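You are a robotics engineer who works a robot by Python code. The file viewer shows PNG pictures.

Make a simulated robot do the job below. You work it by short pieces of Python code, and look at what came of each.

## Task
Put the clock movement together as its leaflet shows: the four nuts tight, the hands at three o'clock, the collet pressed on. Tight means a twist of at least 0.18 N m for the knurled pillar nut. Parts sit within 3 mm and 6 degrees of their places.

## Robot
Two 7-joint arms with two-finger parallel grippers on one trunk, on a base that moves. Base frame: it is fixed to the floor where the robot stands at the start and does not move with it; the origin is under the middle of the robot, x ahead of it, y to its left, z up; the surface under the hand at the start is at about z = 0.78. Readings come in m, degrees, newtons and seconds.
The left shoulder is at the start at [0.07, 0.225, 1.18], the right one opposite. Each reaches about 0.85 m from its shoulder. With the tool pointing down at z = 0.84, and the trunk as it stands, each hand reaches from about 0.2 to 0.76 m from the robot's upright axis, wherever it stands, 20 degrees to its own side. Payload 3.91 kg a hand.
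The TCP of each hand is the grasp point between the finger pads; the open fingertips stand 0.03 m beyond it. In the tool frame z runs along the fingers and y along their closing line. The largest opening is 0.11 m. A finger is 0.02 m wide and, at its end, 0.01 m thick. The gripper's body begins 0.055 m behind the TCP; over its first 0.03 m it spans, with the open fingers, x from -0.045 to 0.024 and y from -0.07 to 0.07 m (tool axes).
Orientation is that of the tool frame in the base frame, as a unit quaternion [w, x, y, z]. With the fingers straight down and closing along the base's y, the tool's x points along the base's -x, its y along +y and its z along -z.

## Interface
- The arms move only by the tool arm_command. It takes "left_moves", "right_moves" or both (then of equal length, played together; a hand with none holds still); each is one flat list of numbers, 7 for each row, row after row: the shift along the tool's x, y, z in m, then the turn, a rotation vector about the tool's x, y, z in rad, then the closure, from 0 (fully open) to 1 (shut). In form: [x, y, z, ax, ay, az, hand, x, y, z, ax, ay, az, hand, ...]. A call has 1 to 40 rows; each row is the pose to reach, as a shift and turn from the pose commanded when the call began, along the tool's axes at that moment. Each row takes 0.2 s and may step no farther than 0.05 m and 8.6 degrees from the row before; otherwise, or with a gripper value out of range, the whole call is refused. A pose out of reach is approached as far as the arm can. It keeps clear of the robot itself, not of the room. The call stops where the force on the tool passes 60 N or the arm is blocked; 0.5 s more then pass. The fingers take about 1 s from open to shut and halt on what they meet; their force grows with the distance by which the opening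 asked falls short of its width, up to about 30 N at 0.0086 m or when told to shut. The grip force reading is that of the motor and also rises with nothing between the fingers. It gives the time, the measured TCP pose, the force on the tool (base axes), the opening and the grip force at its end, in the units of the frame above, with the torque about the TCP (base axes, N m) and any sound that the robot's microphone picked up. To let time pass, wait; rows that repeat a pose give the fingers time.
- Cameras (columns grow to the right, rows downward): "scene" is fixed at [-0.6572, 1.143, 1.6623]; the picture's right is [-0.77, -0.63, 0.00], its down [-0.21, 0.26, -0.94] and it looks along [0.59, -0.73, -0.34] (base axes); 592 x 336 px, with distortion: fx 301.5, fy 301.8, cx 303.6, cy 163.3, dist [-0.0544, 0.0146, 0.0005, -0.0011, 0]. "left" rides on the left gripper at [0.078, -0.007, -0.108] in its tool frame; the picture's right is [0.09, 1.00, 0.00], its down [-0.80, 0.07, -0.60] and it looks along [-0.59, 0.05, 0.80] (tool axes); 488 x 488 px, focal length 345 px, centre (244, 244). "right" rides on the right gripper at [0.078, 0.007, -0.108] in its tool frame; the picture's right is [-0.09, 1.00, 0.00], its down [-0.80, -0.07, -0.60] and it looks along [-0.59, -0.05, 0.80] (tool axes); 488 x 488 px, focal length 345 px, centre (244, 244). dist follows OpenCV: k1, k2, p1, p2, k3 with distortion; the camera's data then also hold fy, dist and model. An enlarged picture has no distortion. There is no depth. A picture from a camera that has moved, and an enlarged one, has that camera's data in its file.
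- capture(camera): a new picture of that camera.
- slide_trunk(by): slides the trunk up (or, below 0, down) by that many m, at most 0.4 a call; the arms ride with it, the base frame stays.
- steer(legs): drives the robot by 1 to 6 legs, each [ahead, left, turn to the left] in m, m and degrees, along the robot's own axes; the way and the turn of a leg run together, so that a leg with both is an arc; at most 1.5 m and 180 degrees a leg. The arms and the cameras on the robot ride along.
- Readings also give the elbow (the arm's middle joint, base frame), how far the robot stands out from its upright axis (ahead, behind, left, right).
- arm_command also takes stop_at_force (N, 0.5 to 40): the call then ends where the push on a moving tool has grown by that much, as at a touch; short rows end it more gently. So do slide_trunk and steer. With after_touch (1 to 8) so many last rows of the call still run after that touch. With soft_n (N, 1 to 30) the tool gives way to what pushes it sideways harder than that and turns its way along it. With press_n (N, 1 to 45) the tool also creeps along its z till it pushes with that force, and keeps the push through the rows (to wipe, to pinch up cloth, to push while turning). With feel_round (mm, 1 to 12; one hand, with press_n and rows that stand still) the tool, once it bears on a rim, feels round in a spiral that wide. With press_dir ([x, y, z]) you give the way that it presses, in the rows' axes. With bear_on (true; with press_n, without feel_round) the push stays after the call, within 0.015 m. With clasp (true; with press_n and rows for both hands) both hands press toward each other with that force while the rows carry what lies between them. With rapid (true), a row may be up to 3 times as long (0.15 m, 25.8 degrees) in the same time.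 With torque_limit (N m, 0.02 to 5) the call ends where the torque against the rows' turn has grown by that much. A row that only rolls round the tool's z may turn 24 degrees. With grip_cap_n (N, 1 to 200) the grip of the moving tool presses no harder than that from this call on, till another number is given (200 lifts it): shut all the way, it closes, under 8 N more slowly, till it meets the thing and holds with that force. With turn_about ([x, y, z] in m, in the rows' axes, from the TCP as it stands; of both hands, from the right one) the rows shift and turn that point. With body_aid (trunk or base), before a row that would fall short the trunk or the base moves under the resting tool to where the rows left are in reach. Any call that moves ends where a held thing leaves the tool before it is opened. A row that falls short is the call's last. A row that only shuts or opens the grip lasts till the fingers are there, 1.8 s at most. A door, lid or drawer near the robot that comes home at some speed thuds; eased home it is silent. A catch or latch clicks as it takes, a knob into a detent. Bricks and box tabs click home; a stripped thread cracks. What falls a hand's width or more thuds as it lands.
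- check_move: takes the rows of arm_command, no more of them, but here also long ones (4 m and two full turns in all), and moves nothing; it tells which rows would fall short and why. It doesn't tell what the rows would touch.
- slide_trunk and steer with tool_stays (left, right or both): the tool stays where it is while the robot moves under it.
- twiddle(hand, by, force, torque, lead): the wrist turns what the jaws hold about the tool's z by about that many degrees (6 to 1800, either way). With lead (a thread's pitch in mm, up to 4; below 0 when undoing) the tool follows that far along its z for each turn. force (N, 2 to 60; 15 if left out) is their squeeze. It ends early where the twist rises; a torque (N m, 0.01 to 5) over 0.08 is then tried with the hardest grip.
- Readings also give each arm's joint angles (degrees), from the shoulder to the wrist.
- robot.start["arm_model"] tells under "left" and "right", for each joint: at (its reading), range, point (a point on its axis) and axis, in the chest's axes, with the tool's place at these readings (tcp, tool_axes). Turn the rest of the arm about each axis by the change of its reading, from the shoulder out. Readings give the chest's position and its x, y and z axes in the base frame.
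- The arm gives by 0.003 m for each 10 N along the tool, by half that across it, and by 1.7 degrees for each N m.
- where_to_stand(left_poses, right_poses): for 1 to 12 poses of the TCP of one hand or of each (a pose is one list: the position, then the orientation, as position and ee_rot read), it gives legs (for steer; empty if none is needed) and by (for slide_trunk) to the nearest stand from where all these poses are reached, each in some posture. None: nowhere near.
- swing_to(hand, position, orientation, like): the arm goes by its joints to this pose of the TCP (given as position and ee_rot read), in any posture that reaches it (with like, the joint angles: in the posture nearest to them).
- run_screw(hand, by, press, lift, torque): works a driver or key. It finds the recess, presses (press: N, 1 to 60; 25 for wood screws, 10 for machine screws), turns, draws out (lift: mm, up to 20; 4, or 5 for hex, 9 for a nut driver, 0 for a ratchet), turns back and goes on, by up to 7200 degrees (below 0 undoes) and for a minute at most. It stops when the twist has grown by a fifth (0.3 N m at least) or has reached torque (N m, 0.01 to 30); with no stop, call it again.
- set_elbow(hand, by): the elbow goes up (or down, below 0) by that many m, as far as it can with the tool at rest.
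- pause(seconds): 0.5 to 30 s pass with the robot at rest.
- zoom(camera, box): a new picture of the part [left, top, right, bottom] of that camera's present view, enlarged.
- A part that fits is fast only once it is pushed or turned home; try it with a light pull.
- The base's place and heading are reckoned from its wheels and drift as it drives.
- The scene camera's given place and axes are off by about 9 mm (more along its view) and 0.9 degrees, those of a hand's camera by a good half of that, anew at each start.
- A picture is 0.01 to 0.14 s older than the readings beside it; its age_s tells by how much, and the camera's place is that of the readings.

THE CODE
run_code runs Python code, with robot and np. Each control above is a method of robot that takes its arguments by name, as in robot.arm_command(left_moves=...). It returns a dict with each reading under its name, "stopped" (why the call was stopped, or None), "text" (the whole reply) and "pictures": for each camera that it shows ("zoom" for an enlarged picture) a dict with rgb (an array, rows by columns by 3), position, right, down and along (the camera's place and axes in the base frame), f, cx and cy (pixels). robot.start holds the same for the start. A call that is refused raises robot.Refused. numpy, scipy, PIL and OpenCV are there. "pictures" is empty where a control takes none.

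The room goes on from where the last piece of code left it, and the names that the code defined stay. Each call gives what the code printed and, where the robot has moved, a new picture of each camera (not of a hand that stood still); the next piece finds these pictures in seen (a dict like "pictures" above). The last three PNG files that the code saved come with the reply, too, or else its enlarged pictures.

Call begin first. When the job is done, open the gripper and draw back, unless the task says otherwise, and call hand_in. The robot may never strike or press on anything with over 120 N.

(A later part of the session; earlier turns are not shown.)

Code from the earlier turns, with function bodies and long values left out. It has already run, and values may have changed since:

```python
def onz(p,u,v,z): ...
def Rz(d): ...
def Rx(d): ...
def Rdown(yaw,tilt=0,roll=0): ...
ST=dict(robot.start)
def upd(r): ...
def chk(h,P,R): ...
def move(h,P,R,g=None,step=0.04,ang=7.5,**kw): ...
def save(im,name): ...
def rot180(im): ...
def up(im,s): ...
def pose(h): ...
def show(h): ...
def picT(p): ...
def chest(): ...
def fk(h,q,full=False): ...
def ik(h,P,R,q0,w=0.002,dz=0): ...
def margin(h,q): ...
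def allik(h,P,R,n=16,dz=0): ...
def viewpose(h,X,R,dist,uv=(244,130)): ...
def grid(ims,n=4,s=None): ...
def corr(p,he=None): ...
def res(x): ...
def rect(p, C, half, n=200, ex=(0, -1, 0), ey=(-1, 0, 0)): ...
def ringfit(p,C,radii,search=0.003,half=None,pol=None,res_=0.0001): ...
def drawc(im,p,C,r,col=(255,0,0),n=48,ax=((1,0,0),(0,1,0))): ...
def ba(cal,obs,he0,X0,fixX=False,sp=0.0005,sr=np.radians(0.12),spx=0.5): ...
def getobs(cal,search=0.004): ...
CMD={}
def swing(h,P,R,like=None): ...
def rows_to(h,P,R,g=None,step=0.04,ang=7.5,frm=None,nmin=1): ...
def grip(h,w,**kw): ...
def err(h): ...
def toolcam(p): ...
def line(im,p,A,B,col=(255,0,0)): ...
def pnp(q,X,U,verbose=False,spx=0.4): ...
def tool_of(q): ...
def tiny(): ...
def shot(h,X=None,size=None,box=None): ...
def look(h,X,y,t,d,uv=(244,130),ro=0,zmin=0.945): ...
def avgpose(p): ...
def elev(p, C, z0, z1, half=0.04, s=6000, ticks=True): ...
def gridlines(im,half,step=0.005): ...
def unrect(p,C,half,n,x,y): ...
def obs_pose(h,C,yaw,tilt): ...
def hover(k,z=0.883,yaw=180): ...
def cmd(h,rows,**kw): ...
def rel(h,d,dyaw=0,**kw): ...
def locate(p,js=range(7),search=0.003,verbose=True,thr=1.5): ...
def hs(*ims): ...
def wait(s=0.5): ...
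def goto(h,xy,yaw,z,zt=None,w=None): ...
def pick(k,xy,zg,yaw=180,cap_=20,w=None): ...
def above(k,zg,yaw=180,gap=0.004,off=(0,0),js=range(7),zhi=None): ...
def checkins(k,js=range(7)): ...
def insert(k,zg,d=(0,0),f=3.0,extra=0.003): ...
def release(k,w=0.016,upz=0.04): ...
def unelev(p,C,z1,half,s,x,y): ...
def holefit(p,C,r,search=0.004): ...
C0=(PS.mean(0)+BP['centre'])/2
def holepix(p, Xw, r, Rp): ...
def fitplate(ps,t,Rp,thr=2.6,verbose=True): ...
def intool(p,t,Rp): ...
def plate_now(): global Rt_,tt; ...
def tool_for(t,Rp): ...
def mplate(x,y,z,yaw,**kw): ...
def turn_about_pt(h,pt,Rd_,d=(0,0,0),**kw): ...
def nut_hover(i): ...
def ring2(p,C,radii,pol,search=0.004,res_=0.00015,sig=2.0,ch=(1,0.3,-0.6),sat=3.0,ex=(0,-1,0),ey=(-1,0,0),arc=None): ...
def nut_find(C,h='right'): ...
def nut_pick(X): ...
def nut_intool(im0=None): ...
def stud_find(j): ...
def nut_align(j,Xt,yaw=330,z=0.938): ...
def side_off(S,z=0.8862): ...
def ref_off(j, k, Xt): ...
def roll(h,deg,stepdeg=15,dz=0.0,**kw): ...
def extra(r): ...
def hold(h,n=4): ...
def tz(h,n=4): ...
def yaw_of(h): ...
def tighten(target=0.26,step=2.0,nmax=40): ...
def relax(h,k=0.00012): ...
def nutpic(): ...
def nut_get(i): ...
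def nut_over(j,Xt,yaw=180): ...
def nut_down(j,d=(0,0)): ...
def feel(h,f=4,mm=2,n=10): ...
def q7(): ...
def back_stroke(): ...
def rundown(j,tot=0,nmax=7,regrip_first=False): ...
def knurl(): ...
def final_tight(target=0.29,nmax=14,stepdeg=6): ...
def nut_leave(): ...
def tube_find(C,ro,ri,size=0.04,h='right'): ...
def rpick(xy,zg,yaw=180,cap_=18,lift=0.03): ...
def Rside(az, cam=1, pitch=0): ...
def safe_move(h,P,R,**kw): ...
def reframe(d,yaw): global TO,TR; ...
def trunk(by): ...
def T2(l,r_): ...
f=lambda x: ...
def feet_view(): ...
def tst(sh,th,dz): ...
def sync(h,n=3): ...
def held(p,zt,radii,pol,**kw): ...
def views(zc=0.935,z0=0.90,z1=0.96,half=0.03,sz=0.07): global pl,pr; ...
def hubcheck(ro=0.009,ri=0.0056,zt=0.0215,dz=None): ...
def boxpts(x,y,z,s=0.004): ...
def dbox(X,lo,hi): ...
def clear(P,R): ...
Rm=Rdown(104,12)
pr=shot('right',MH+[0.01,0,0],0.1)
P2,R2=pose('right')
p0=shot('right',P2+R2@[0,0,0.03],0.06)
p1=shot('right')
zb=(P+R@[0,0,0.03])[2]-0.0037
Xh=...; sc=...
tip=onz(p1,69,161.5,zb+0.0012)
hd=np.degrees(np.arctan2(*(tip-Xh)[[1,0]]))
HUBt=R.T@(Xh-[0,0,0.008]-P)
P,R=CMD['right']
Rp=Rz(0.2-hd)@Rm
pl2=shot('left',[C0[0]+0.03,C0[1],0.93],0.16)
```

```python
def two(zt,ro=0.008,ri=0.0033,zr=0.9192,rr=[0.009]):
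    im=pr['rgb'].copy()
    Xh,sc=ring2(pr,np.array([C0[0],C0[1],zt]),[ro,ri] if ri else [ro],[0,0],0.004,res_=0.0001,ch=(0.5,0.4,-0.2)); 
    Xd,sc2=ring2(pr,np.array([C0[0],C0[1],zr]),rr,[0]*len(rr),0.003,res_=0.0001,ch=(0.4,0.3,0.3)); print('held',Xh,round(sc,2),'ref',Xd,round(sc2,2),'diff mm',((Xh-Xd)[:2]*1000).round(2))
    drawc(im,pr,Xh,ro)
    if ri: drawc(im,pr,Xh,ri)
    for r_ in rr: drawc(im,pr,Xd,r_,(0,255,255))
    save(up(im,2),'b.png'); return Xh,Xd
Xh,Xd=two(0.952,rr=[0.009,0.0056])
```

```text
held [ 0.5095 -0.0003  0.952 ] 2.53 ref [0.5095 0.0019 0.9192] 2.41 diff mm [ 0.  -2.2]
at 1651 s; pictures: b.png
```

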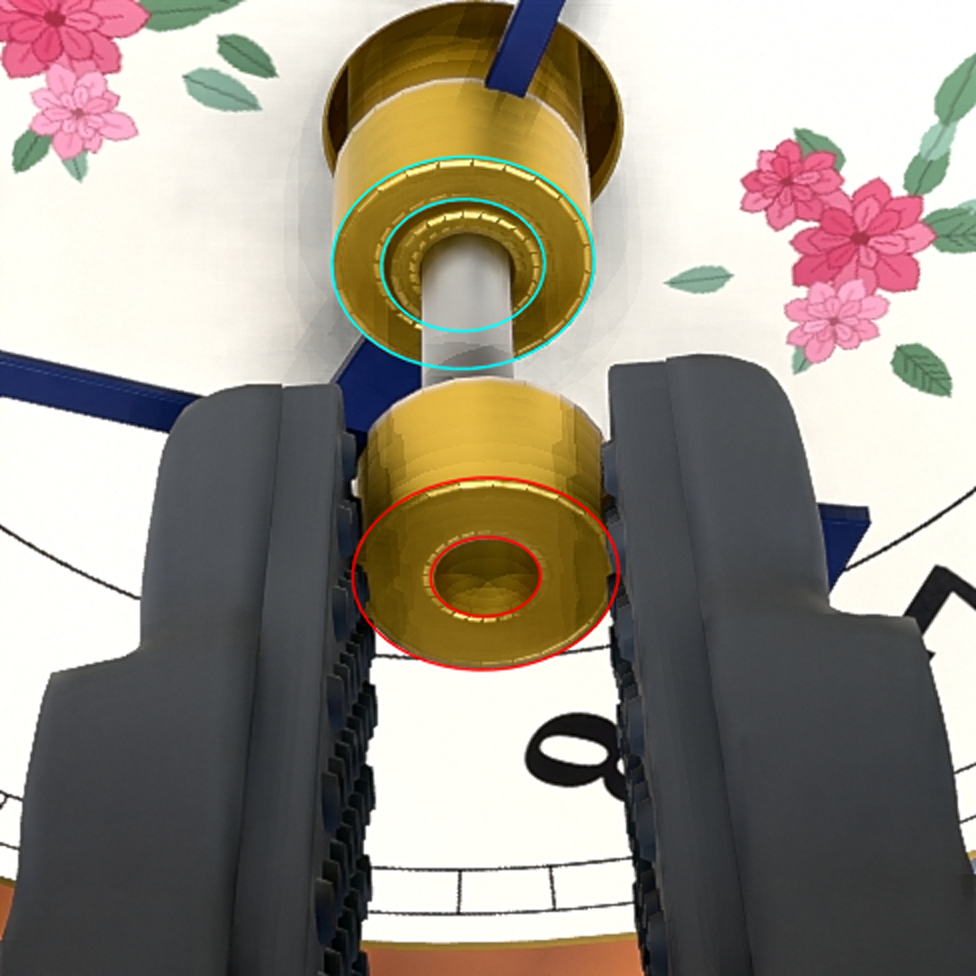

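```python
rel('right',[0,0.0021,-0.0045],step=0.001,stop_at_force=2.5); wait(0.8); show('right')
views(0.93,0.90,0.96,0.03,0.06); Xh,Xd=two(0.9475,rr=[0.009,0.0056])
```

```text
right p [ 0.5121 -0.0047  0.9709] ytr [112.88  12.27  -0.26] F [ 0.4 -0.  -0.1] T [ 0.01  0.03 -0.02] w 0.0142 gf 15.9 q [113.8, 9.3, -106.9, 89.6, -64.4, 29.6, 61.9]
held [0.5101 0.0027 0.9475] 2.57 ref [0.5099 0.0029 0.9192] 2.43 diff mm [ 0.2 -0.2]
at 1653 s; pictures: scene, right, a.png, b.png
```

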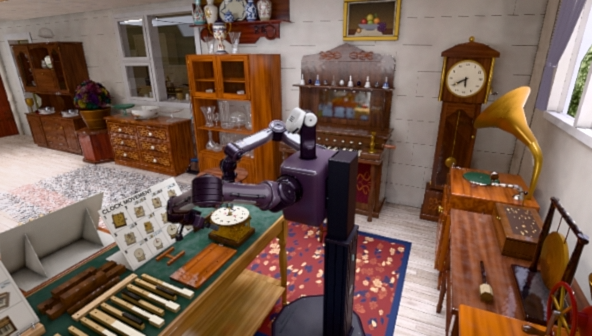

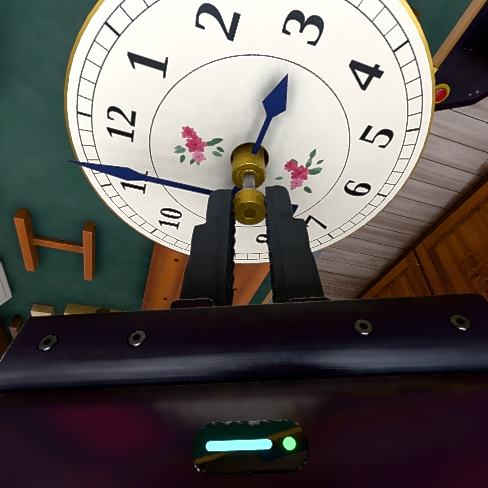

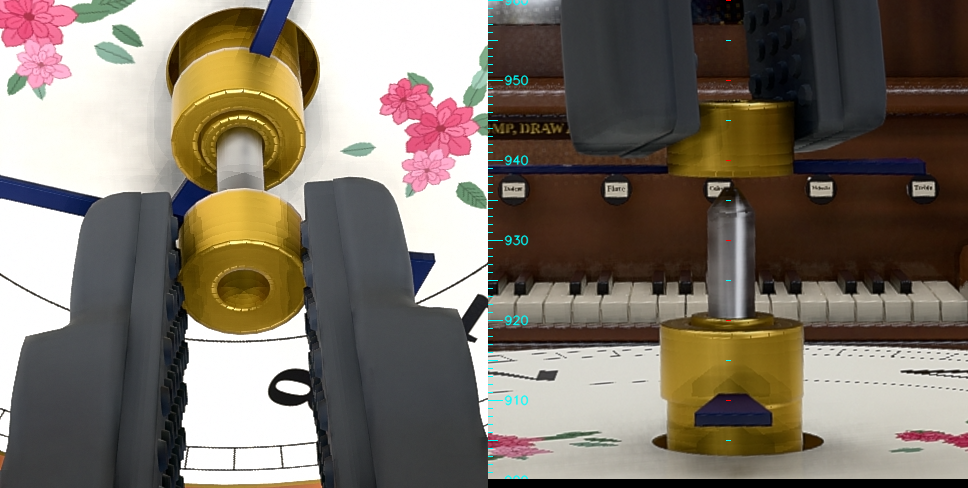

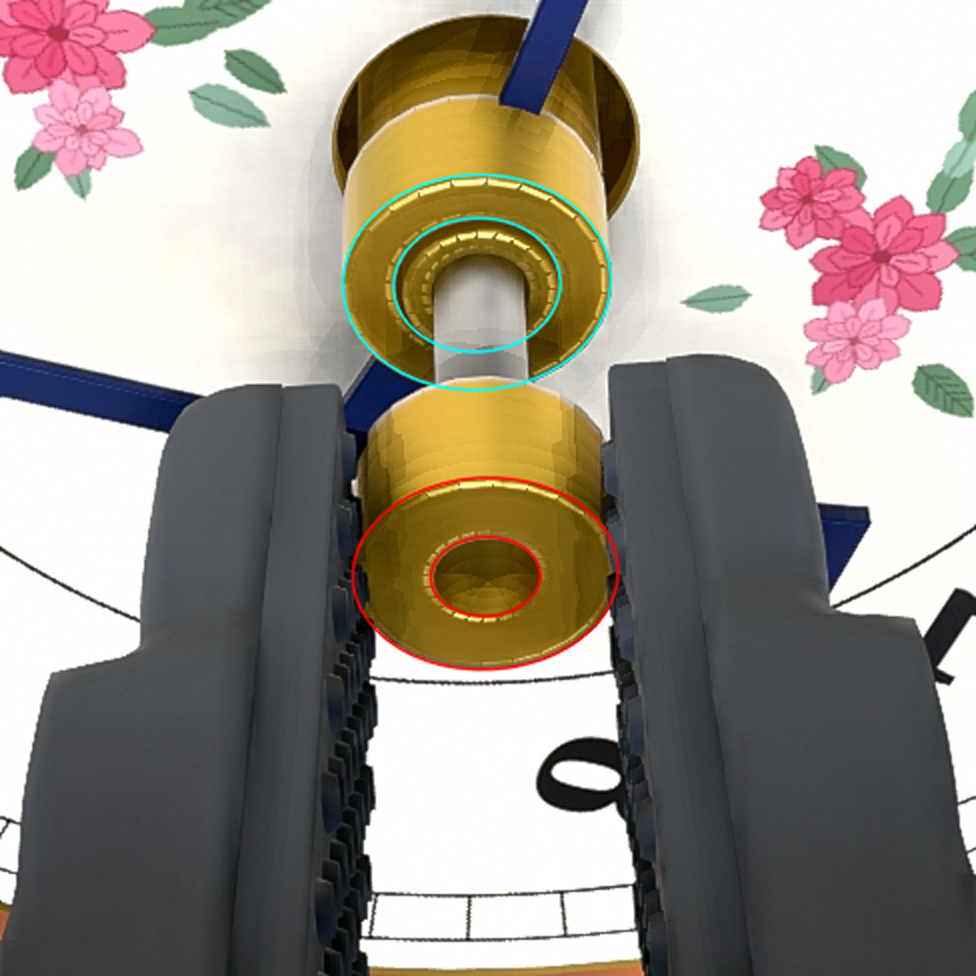

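```python
r=rel('right',[-0.0001,0.0001,-0.011],step=0.0005,stop_at_force=3); wait(0.8); show('right')
views(0.93,0.90,0.96,0.03,0.06)
```

```text
right p [ 0.5121 -0.0047  0.9592] ytr [112.88  12.27  -0.26] F [-0.2 -0.7 -0.4] T [0.04 0.02 0.01] w 0.0142 gf 15.6 q [112.5, 9.2, -107.4, 89.8, -63.7, 28.3, 62.1]
at 1658 s; pictures: scene, right, a.png
```

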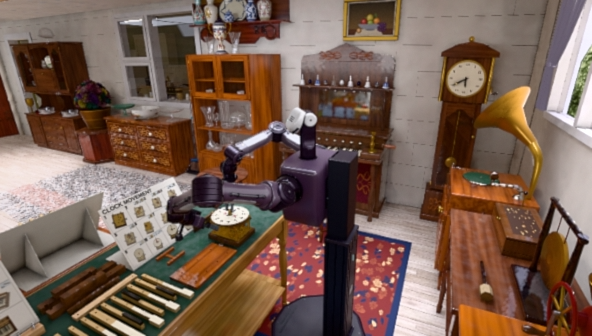

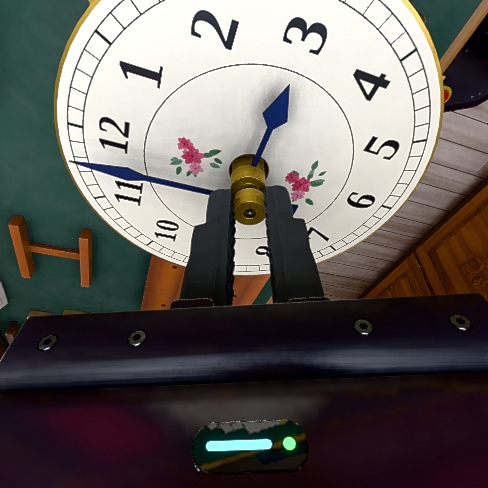

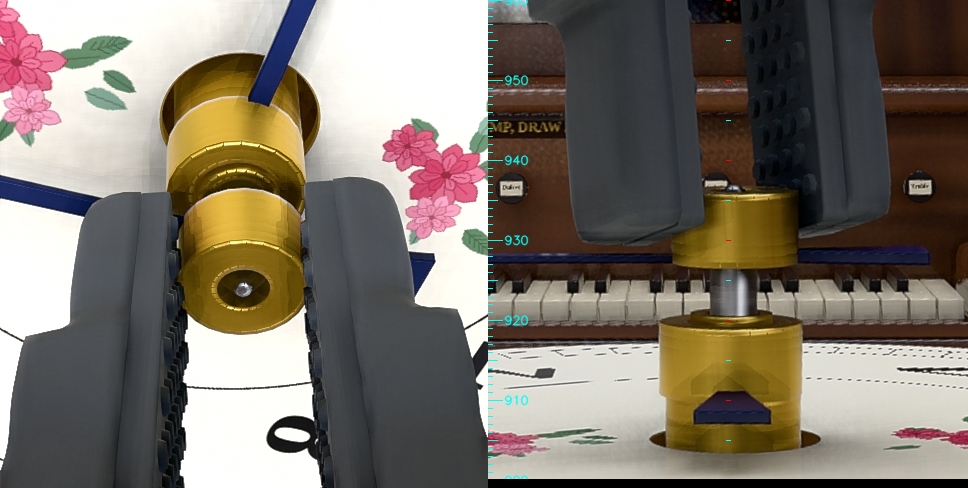

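```python
r=rel('right',[0.0001,0.0,-0.0055],step=0.0005,stop_at_force=3); wait(0.8); show('right')
pz=shot('right',box=[40,20,300,280]); pl=shot('left',[C0[0]+0.03,C0[1],0.93],0.16)
Cc=np.array([C0[0]+0.04,C0[1],0.0])
a=gridlines(rect(pz,Cc+[0,0,0.9232],0.055,660),0.055,0.005); b=gridlines(rect(pz,Cc+[0,0,0.9052],0.055,660),0.055,0.005)
save(hs(a,b),'a.png'); save(elev(pl,[C0[0]+0.03,C0[1],0.93],0.90,0.96,0.07,6000),'b.png')
```

```text
right p [ 0.5125 -0.0045  0.9546] ytr [112.87  12.22  -0.16] F [-0.6 -0.6 -0.7] T [-0.01 -0.01 -0.01] w 0.0142 gf 16.1 q [112.0, 9.1, -107.7, 89.7, -63.4, 27.8, 62.0]
at 1662 s; pictures: scene, right, a.png, b.png
```

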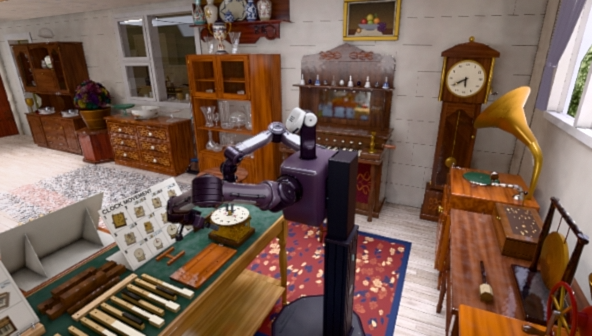

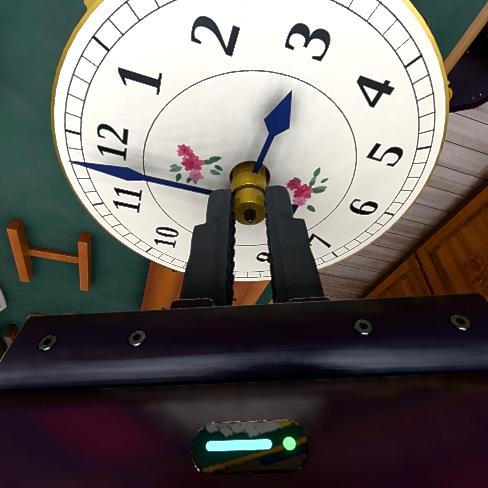

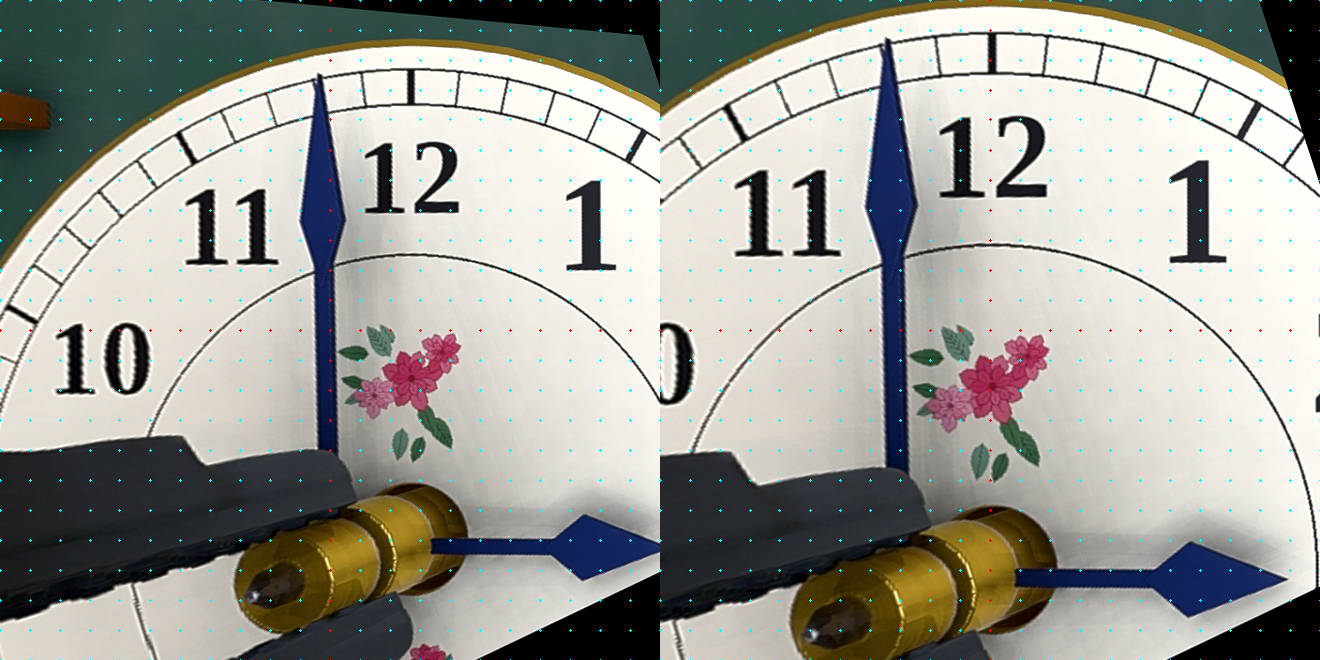

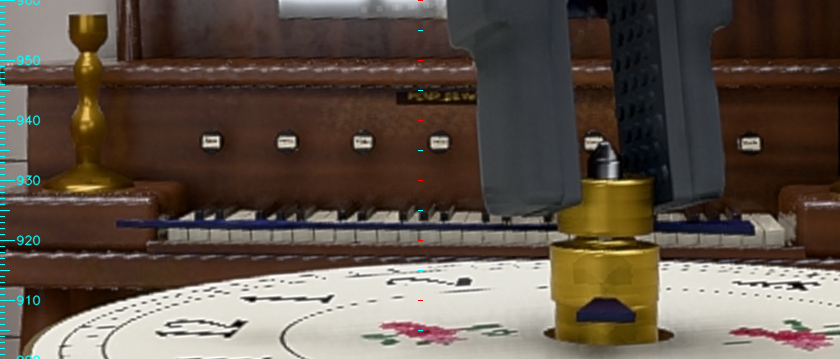

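```python
P,R=CMD['right']; hub=P+R@HUBt
turn_about_pt('right',hub,Rz(-0.9)); wait(0.5)
r=rel('right',[0,0,-0.003],step=0.0003,stop_at_force=3); wait(0.6); show('right')
pl=shot('left',[C0[0]+0.03,C0[1],0.93],0.16); e0=elev(pl,[C0[0]+0.03,C0[1],0.93],0.90,0.95,0.07,6000)
grip('right',0.03); wait(0.5); show('right')
rel('right',[0,0,0.015],step=0.003); rel('right',[0,0,0.05],step=0.015)
safe_move('right',[0.515,0.0,1.05],Rdown(180),step=0.02,ang=6); wait(0.8); show('right')
pz=shot('right',[C0[0]+0.02,C0[1],0.905],0.22); pl=shot('left',[C0[0]+0.03,C0[1],0.93],0.16); e1=elev(pl,[C0[0]+0.03,C0[1],0.93],0.90,0.95,0.07,6000)
a=gridlines(rect(pz,[C0[0],C0[1],0.921],0.1,700),0.1,0.01)
save(a,'a.png'); save(np.vstack([e0,e1]),'b.png')
```

```text
STOPPED: stopped in row 9 (right hand): the force on the tool changed by as much as was asked; the commanded pose now lies on the row's line, as far along as the tool go
right p [ 0.5115 -0.0059  0.9533] ytr [112.1   12.17  -0.23] F [1.5 0.5 1.6] T [-0.   -0.01  0.01] w 0.0142 gf 16.1 q [111.7, 9.4, -107.5, 89.9, -63.5, 27.3, 62.7]
right p [ 0.5113 -0.0058  0.9529] ytr [112.09  12.12  -0.13] F [0.1 0.5 0.5] T [ 0.03  0.02 -0.01] w 0.03 gf 0.0 q [111.6, 9.3, -107.5, 89.9, -63.5, 27.3, 62.7]
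right p [ 0.5131 -0.0001  1.0504] ytr [-179.71    0.1    -0.13] F [-0.5  0.4 -0.4] T [ 0.03  0.01 -0.01] w 0.03 gf 0.0 q [134.8, -3.2, -117.6, 84.8, -62.4, 47.1, -1.5]
at 1673 s; pictures: scene, right, a.png, b.png
```

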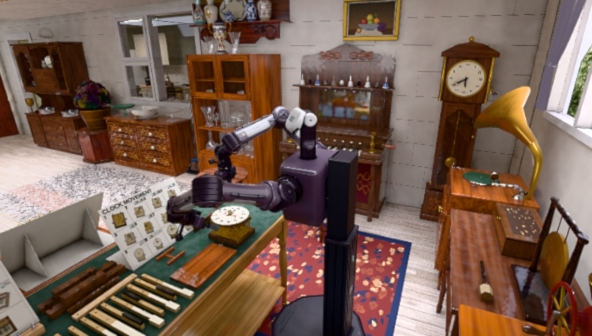

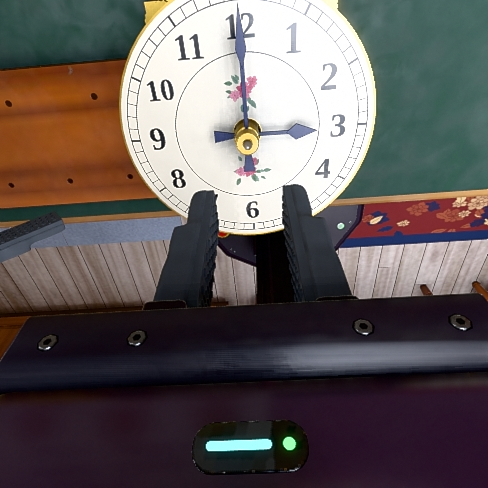

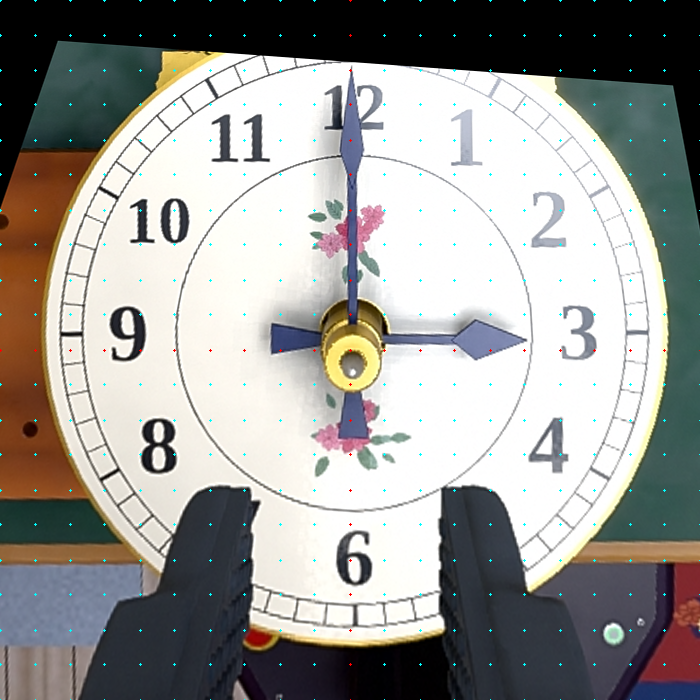

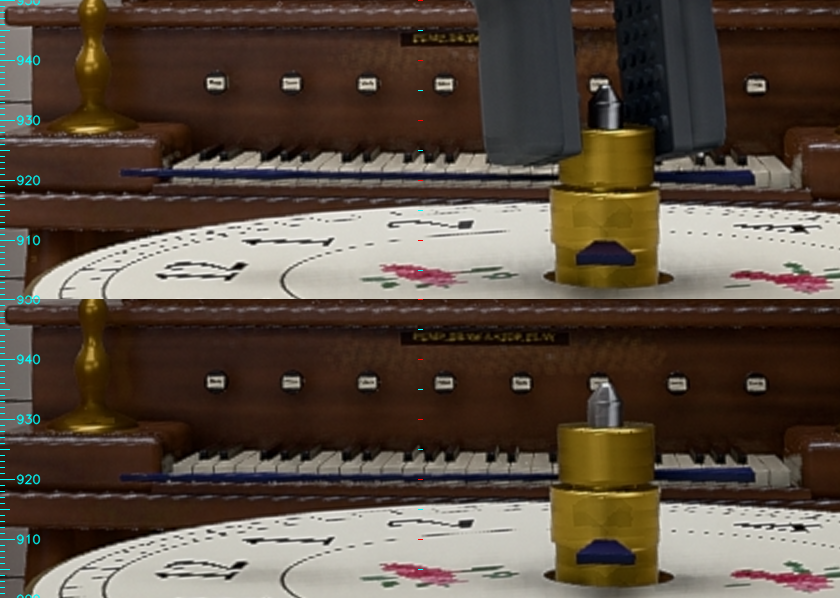

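```python
CL=np.array([0.756,-0.1435,0.785])
safe_move('right',[0.60,-0.16,1.03],Rdown(180),step=0.025)
safe_move('right',[0.70,-0.16,0.99],Rdown(180,-14),step=0.025,ang=5); wait(0.8); show('right')
pA=shot('right',CL,0.25); pAz=shot('right',CL,0.06)
pl=shot('left',CL+[0,0,0.02],0.25)
save(hs(pA['rgb'],pAz['rgb']),'a.png'); save(hs(gridlines(rect(pA,[CL[0]-0.01,CL[1],0.780],0.1,600),0.1,0.01),rot180(pl['rgb'])),'b.png')
```

```text
right p [ 0.6991 -0.1598  0.9903] ytr [-179.73  -14.14   -0.07] F [-0.4  0.1 -0.4] T [ 0.02  0.   -0.03] w 0.03 gf 0.0 q [118.7, 9.6, -127.2, 67.6, -61.3, 26.4, -30.1]
at 1678 s; pictures: scene, right, a.png, b.png
```

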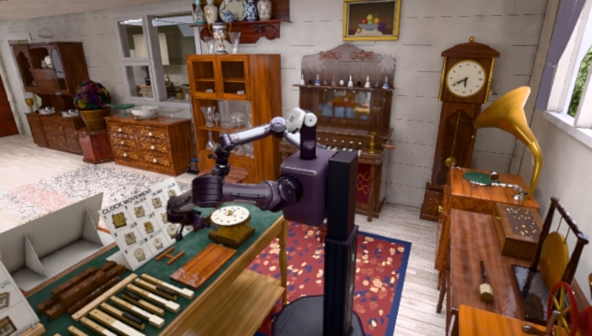

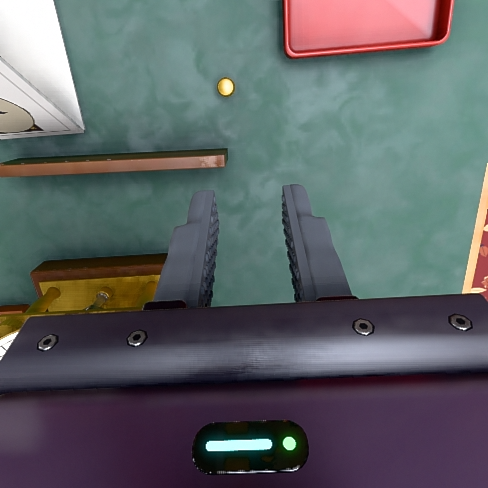

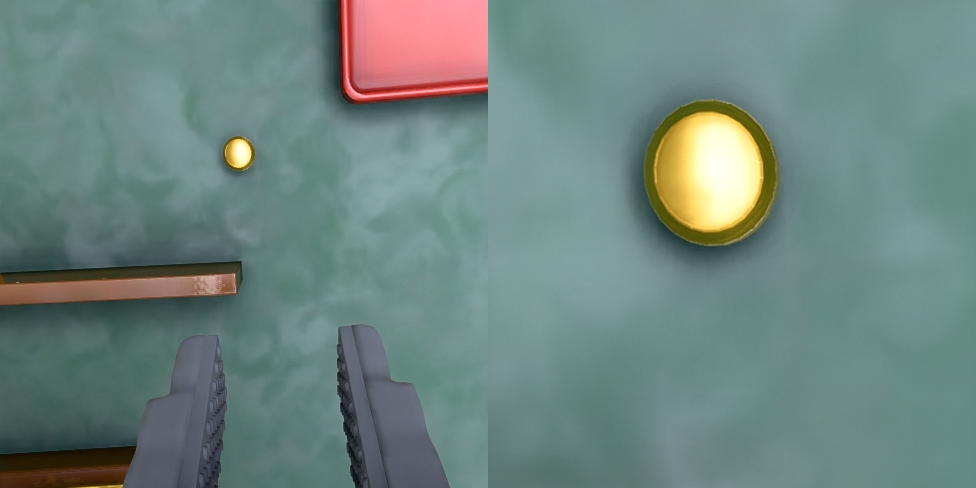

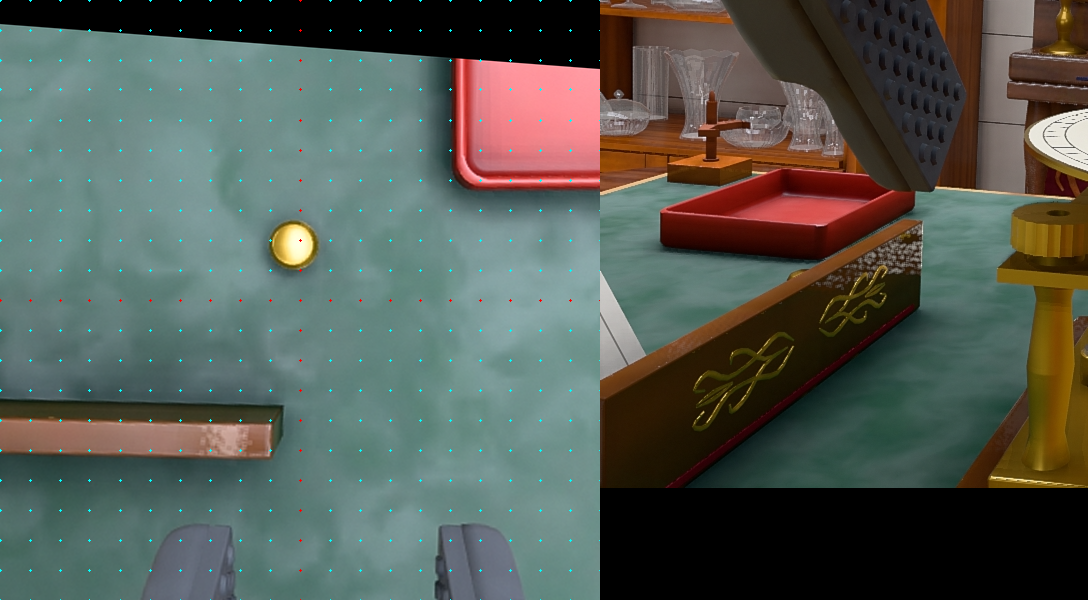

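```python
CL,sc=ring2(pAz,[0.7645,-0.1417,0.786],[0.0075],[0],0.003,res_=0.0001,ch=(0.6,0.4,-0.6)); print(CL,sc)
for t in (-6,-8,-10,-12):
    R=Rdown(180,t); P=np.array([CL[0],CL[1],0.7822])-R@[0,0,0.03]
    q,e,a=ik('right',P,R,ST['right_joint angles']); print(t,round(e*1000,1),q.round(),chk('right',P,R)[:150])
safe_move('left',[0.56,0.177,1.10],Rdown(270,48),step=0.025); 
safe_move('right',[0.70,-0.22,1.0],Rdown(180,-14),step=0.025); wait(0.8)
pl=shot('left',CL,0.05); save(hs(rot180(pl['rgb']),elev(pl,CL,0.765,0.805,0.02,12000)),'a.png'); print(pl['position'])
```

```text
[ 0.7636 -0.1411  0.786 ] 2.582821835825848
-6 9.9 [  86.  -13. -147.   16.  -50.   45.  -36.] right hand would fall short: row 4, 5 (row 4: joint 3 at its end (1 is at the shoulder); short by 0.009 m and 0.0 degrees; another posture of the arm 
-8 6.5 [  86.  -14. -147.   16.  -50.   44.  -36.] right hand would fall short: row 5 (row 5: joint 3 at its end (1 is at the shoulder); short by 0.037 m and 1.0 degrees; another posture of the arm rea
-10 3.0 [  85.  -14. -147.   16.  -50.   43.  -36.] right hand would fall short: row 5 (row 5: joint 3 at its end (1 is at the shoulder); short by 0.023 m and 1.0 degrees; another posture of the arm rea
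-12 0.1 [  88.  -12. -147.   22.  -47.   40.  -32.] right hand would fall short: row 5 (row 5: joint 3 at its end (1 is at the shoulder); short by 0.01 m and 0.0 degrees; another posture of the arm reac
[0.5559 0.3073 1.1145]
at 1682 s; pictures: scene, right, left, a.png
```

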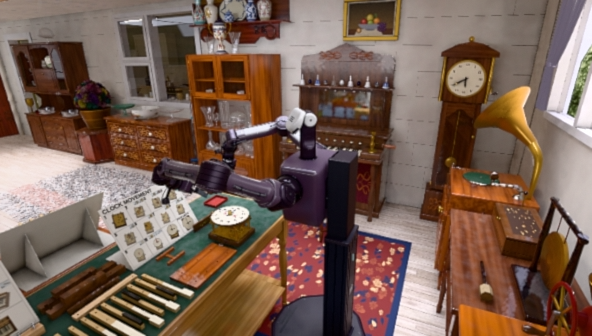

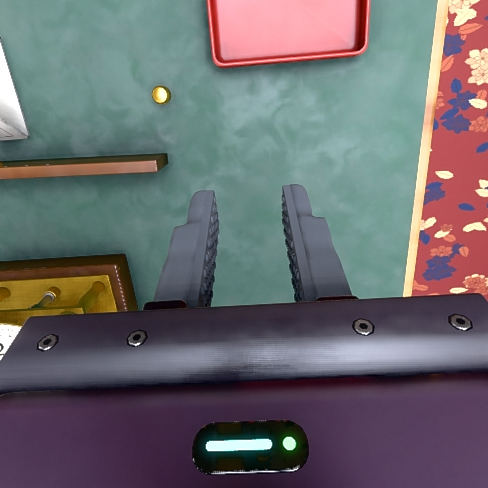

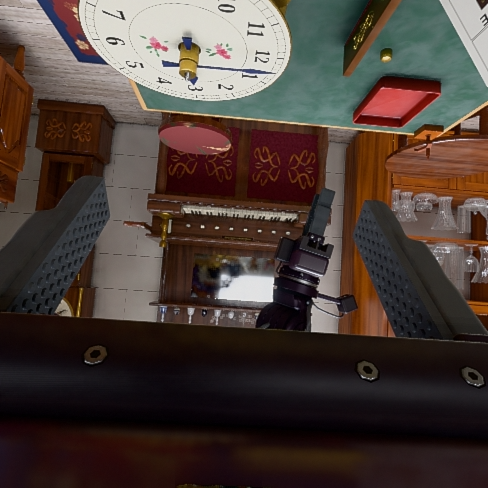

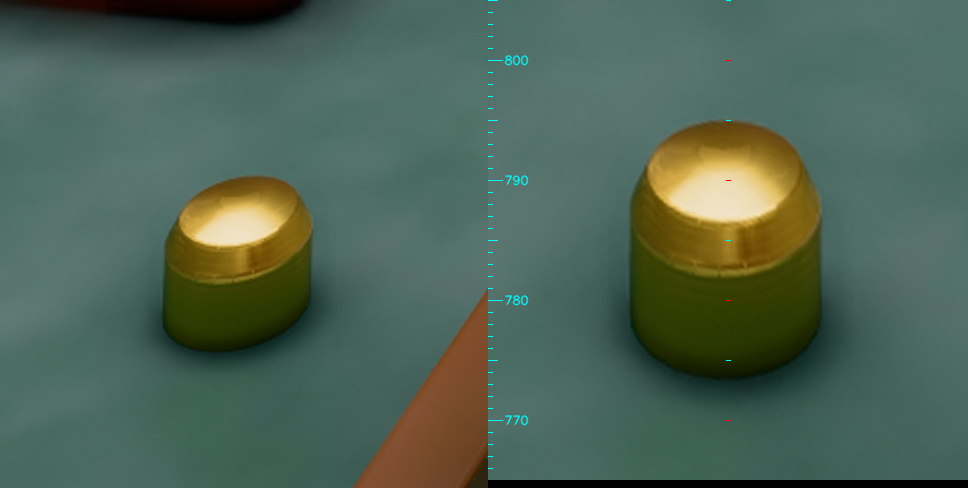

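```python
Bc=chest()[0].copy(); Bc[2]=0; Bc[1]=-0.08
tg={'CL':([0.764,-0.141,0.811],180),'CLhi':([0.764,-0.141,0.9],180),'A180':([0.51,0.002,0.96],180),'A135':([0.51,0.002,0.96],135)}
for sh in [(0,0),(0.005,0.04)]:
  for th in (16,22,28):
    for dz in (0,-0.04): tst(sh,th,dz)
print(ST['stands'] if 'stands' in ST else [ (k,ST[k]) for k in ST if 'stand' in k or 'robot' in k])
```

```text
(0, 0) 16 0 ['CL:0/3/q4=27', 'CLhi:0/4/q4=34', 'A180:0/21/q4=102', 'A135:0/20/q4=102', 'L:0/4 [-62. 142.  39.  90. -13.  55.  62.]']
(0, 0) 16 -0.04 ['CL:0/6/q4=30', 'CLhi:0/0/q4=36', 'A180:0/20/q4=101', 'A135:0/20/q4=101', 'L:0/7 [-58. 140.  40.  92. -16.  58.  64.]']
(0, 0) 22 0 ['CL:0/16/q4=36', 'CLhi:0/13/q4=44', 'A180:0/19/q4=107', 'A135:0/19/q4=107', 'L:10/0 [-66. 147.  45.  88. -15.  54.  61.]']
(0, 0) 22 -0.04 ['CL:0/14/q4=41', 'CLhi:0/9/q4=46', 'A180:0/18/q4=107', 'A135:0/18/q4=107', 'L:2/0 [-66. 147.  52.  85. -26.  59.  58.]']
(0, 0) 28 0 ['CL:0/15/q4=47', 'CLhi:0/11/q4=54', 'A180:0/16/q4=112', 'A135:0/16/q4=112', 'L:38/0 [-66. 147.  49.  93. -15.  48.  61.]']
(0, 0) 28 -0.04 ['CL:0/13/q4=51', 'CLhi:0/10/q4=55', 'A180:0/15/q4=112', 'A135:0/15/q4=112', 'L:28/0 [-66. 147.  55.  90. -21.  52.  60.]']
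(0.005, 0.04) 16 0 ['CL:0/15/q4=31', 'CLhi:0/11/q4=40', 'A180:0/19/q4=108', 'A135:0/19/q4=108', 'L:0/3 [-63. 143.  42.  94. -13.  50.  66.]']
(0.005, 0.04) 16 -0.04 ['CL:0/15/q4=35', 'CLhi:0/6/q4=41', 'A180:0/18/q4=108', 'A135:0/18/q4=108', 'L:0/5 [-59. 142.  44.  96. -15.  53.  67.]']
(0.005, 0.04) 22 0 ['CL:0/15/q4=42', 'CLhi:0/12/q4=50', 'A180:0/17/q4=114', 'A135:0/17/q4=114', 'L:14/0 [-66. 147.  48.  93. -15.  48.  64.]']
(0.005, 0.04) 22 -0.04 ['CL:0/14/q4=47', 'CLhi:0/11/q4=51', 'A180:0/16/q4=113', 'A135:0/16/q4=113', 'L:5/0 [-66. 147.  55.  91. -23.  53.  63.]']
(0.005, 0.04) 28 0 ['CL:0/15/q4=52', 'CLhi:0/10/q4=58', 'A180:0/14/q4=119', 'A135:0/14/q4=119', 'L:44/0 [-66. 147.  51.  98. -15.  43.  64.]']
(0.005, 0.04) 28 -0.04 ['CL:0/13/q4=56', 'CLhi:0/8/q4=59', 'A180:0/12/q4=118', 'A135:0/12/q4=118', 'L:33/0 [-66. 147.  57.  96. -20.  47.  64.]']
[('robot x, y, heading', [0.0558, 0.1621, 14.7]), ('stands out', [0.719, 0.265, 0.56, 0.363])]
at 1682 s; pictures: none, as the robot has not moved
```

```python
safe_move('right',[0.52,-0.36,1.05],Rdown(165),step=0.025,ang=5); wait(0.5); show('right'); show('left')
r=upd(robot.steer(legs=[[0.0,0.03,0],[0,0,22]],stop_at_force=10)); print(extra(r)); wait(0.8)
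for h in ('left','right'): CMD[h]=pose(h); show(h)
print(chest(),ST['robot x, y, heading'])
```

```text
right p [ 0.5199 -0.3601  1.048 ] ytr [165.23  -0.23   0.  ] F [-0.9 -0.2 -0.8] T [-0.02  0.01  0.  ] w 0.03 gf 0.2 q [144.0, 47.3, -135.3, 103.5, -80.3, 32.6, -30.5]
left p [0.5596 0.178  1.1019] ytr [-89.88  47.72  -0.02] F [-0.5 -0.7 -0.6] T [ 0.02 -0.01  0.03] w 0.1097 gf 0.1 q [-24.9, 126.6, 21.2, 97.0, -23.8, 66.4, 68.7]

left p [0.4224 0.3816 1.101 ] ytr [-67.8   47.76   0.13] F [-0.5  0.8  0.4] T [-0.02  0.03 -0.01] w 0.1097 gf 0.1 q [-24.6, 126.5, 21.0, 97.1, -23.9, 66.4, 68.6]
right p [ 0.5893 -0.1306  1.0489] ytr [-172.51   -0.22    0.04] F [ 1.1 -1.2 -0.5] T [-0.04  0.02  0.01] w 0.03 gf 0.0 q [144.0, 47.4, -135.2, 103.8, -80.3, 32.5, -30.3]
(array([ 0.048 , -0.0318,  1.1605]), array([[ 0.928 , -0.3725, -0.0021],
       [ 0.3725,  0.9279,  0.0156],
       [-0.0038, -0.0153,  0.9999]])) [0.0479, 0.1937, 36.9]
at 1690 s; pictures: scene, right, left
```

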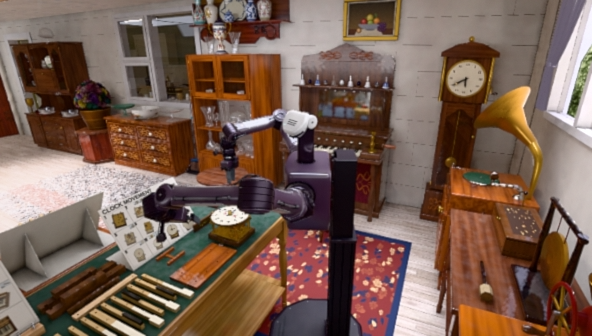

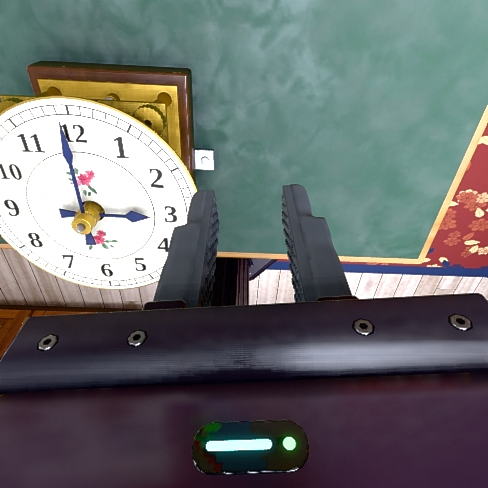

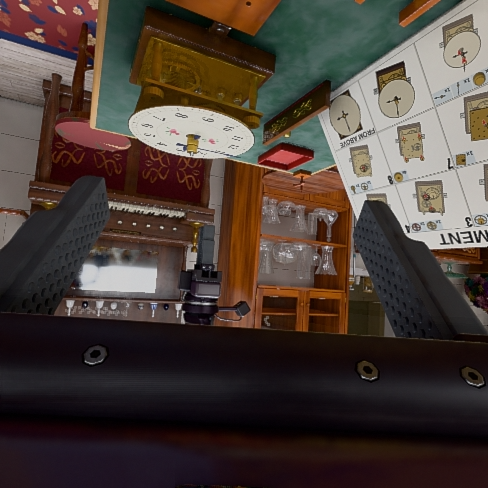

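```python
safe_move('right',[0.53,0.0,1.06],Rdown(180),step=0.025); wait(0.8); show('right')
pz=shot('right',[C0[0],C0[1],0.905],0.24)
X,sc=ring2(pz,[C0[0],C0[1],0.905],[0.054],[0],0.012,res_=0.0002,ch=(0.3,0.3,0.4),sig=1.2); print(X,sc)
X2,sc=ring2(pz,[C0[0],C0[1],0.929],[0.008],[0],0.012,res_=0.0002,ch=(0.5,0.4,-0.6)); print(X2,sc)
a=gridlines(rect(pz,[C0[0],C0[1],0.905],0.1,700),0.1,0.01); save(a,'a.png')
```

```text
right p [0.5304 0.0016 1.0597] ytr [-179.94    0.02    0.11] F [ 0.1 -0.4 -0.1] T [0.01 0.02 0.02] w 0.03 gf 0.1 q [138.7, 30.9, -122.9, 105.3, -74.1, 38.1, -0.4]
[0.5096 0.0003 0.905 ] 2.4715671569442113
[0.5088 0.0007 0.929 ] 2.917960426505395
at 1692 s; pictures: scene, right, a.png
```

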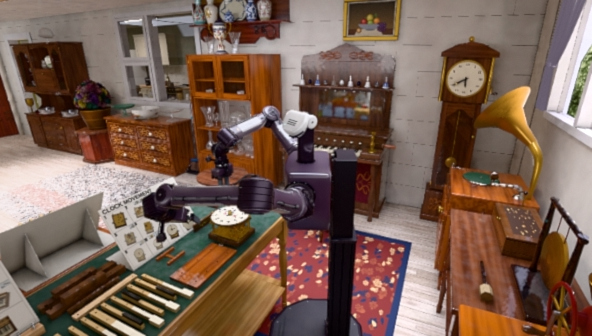

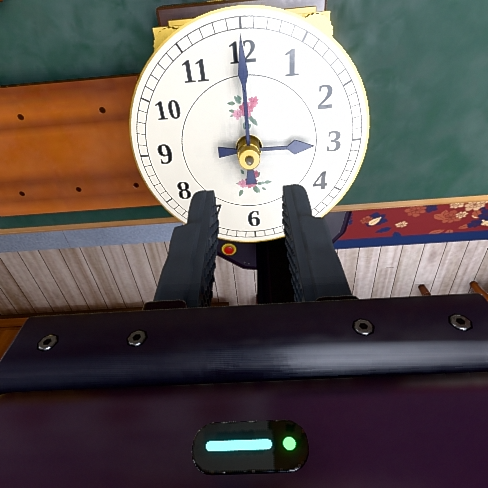

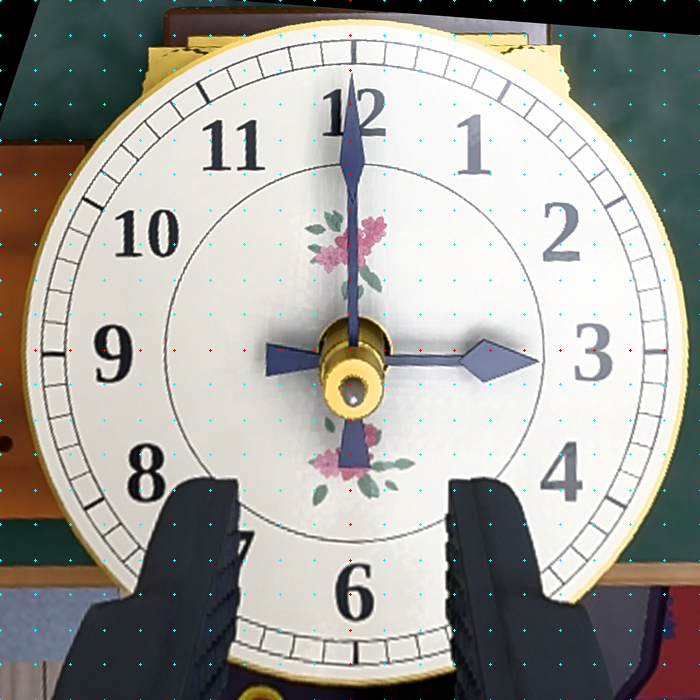

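```python
reframe([-0.0004,-0.0012,0],0)
safe_move('right',[0.60,-0.141,1.02],Rdown(180),step=0.025)
safe_move('right',[0.7635,-0.1412,0.93],Rdown(180),step=0.02); wait(0.6); sync('right',1); show('right')
r=safe_move('right',[0.7635,-0.1412,0.85],Rdown(180),step=0.005,stop_at_force=3); wait(0.8); show('right')
pr=shot('right',[CL[0],CL[1],0.79],0.07)
X2,sc=ring2(pr,[CL[0],CL[1],0.792],[0.0065],[0],0.004,res_=0.0001,ch=(0.6,0.4,-0.3)); print(X2,sc)
im=pr['rgb'].copy(); drawc(im,pr,X2,0.0065); drawc(im,pr,X2-[0,0,0.003],0.008,(0,255,0)); drawc(im,pr,X2-[0,0,0.012],0.008,(0,255,255))
save(hs(im,pr['rgb']),'a.png')
```

```text
right sync [ 0.7643 -0.1403  0.929 ] [0. 0. 0.]
right p [ 0.7643 -0.1403  0.929 ] ytr [-179.94   -0.02   -0.11] F [0.1 0.2 0. ] T [ 0.02 -0.01 -0.05] w 0.03 gf 0.1 q [110.5, 28.8, -137.9, 51.7, -69.7, 37.6, -45.9]
right p [ 0.7628 -0.1405  0.8509] ytr [-179.94   -0.02   -0.11] F [0.2 0.6 0.1] T [0.01 0.01 0.01] w 0.03 gf 0.0 q [99.2, 30.1, -129.8, 48.2, -66.8, 29.6, -46.6]
[ 0.7636 -0.1404  0.792 ] 2.986105740793092
at 1703 s; pictures: scene, right, a.png
```

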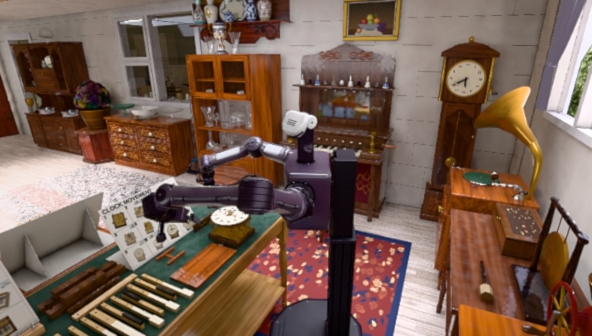

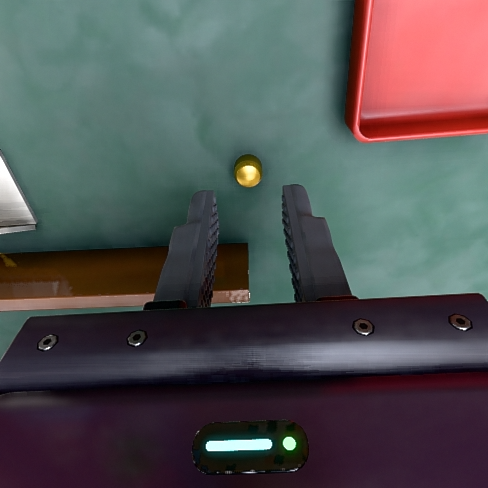

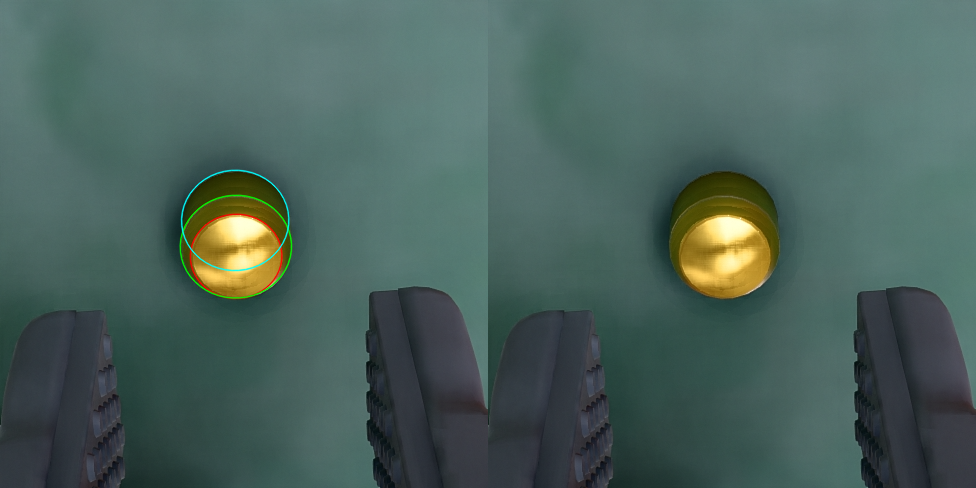

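```python
r=safe_move('right',[0.7642,-0.1406,0.8122],Rdown(180),step=0.003,stop_at_force=3); wait(0.7); show('right')
assert not r['stopped']
P,R=pose('right'); p0=shot('right',P+R@[0,0,0.03],0.06)
X2,sc=ring2(p0,[CL[0],CL[1],0.792],[0.0065],[0],0.004,res_=0.0001,ch=(0.6,0.4,-0.3)); print(X2,sc,R.T@(X2-p0['tool'][0]))
grip('right',0.0,grip_cap_n=20); wait(0.6); show('right')
P,R=pose('right'); p1=shot('right',P+R@[0,0,0.03],0.06)
rel('right',[0,0,0.03],step=0.005); wait(0.6); P,R=pose('right'); p2=shot('right',P+R@[0,0,0.03],0.06); show('right')
save(hs(p0['rgb'],p1['rgb'],p2['rgb']),'a.png')
for p in (p1,p2): print(held(p,0.0202,[0.0065],[0],ch=(0.6,0.4,-0.3)))
```

```text
right p [ 0.7628 -0.1402  0.8121] ytr [-179.94   -0.02   -0.11] F [0.4 0.4 0.3] T [ 0.05 -0.02 -0.01] w 0.03 gf 0.0 q [91.7, 29.2, -122.8, 42.5, -67.5, 24.8, -50.3]
[ 0.7634 -0.1401  0.792 ] 2.9609524975088655 [-0.0001  0.      0.02  ]
right p [ 0.7623 -0.1404  0.8134] ytr [-179.94   -0.1     0.13] F [ 0.1 -0.1  1. ] T [-0.02 -0.04  0.02] w 0.0153 gf 19.4 q [91.6, 28.8, -123.1, 41.8, -67.7, 25.0, -50.4]
right p [ 0.7647 -0.1407  0.843 ] ytr [-179.94   -0.1     0.13] F [-0.2  0.1 -0.8] T [-0.02  0.03  0.01] w 0.0153 gf 18.7 q [95.3, 29.9, -123.1, 44.2, -70.6, 25.2, -50.7]
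(array([-0.0003, -0.0003,  0.0202]), np.float64(2.8081357299660774))
(array([-0.0003, -0.0005,  0.0202]), np.float64(2.740774012246072))
at 1711 s; pictures: scene, right, a.png
```

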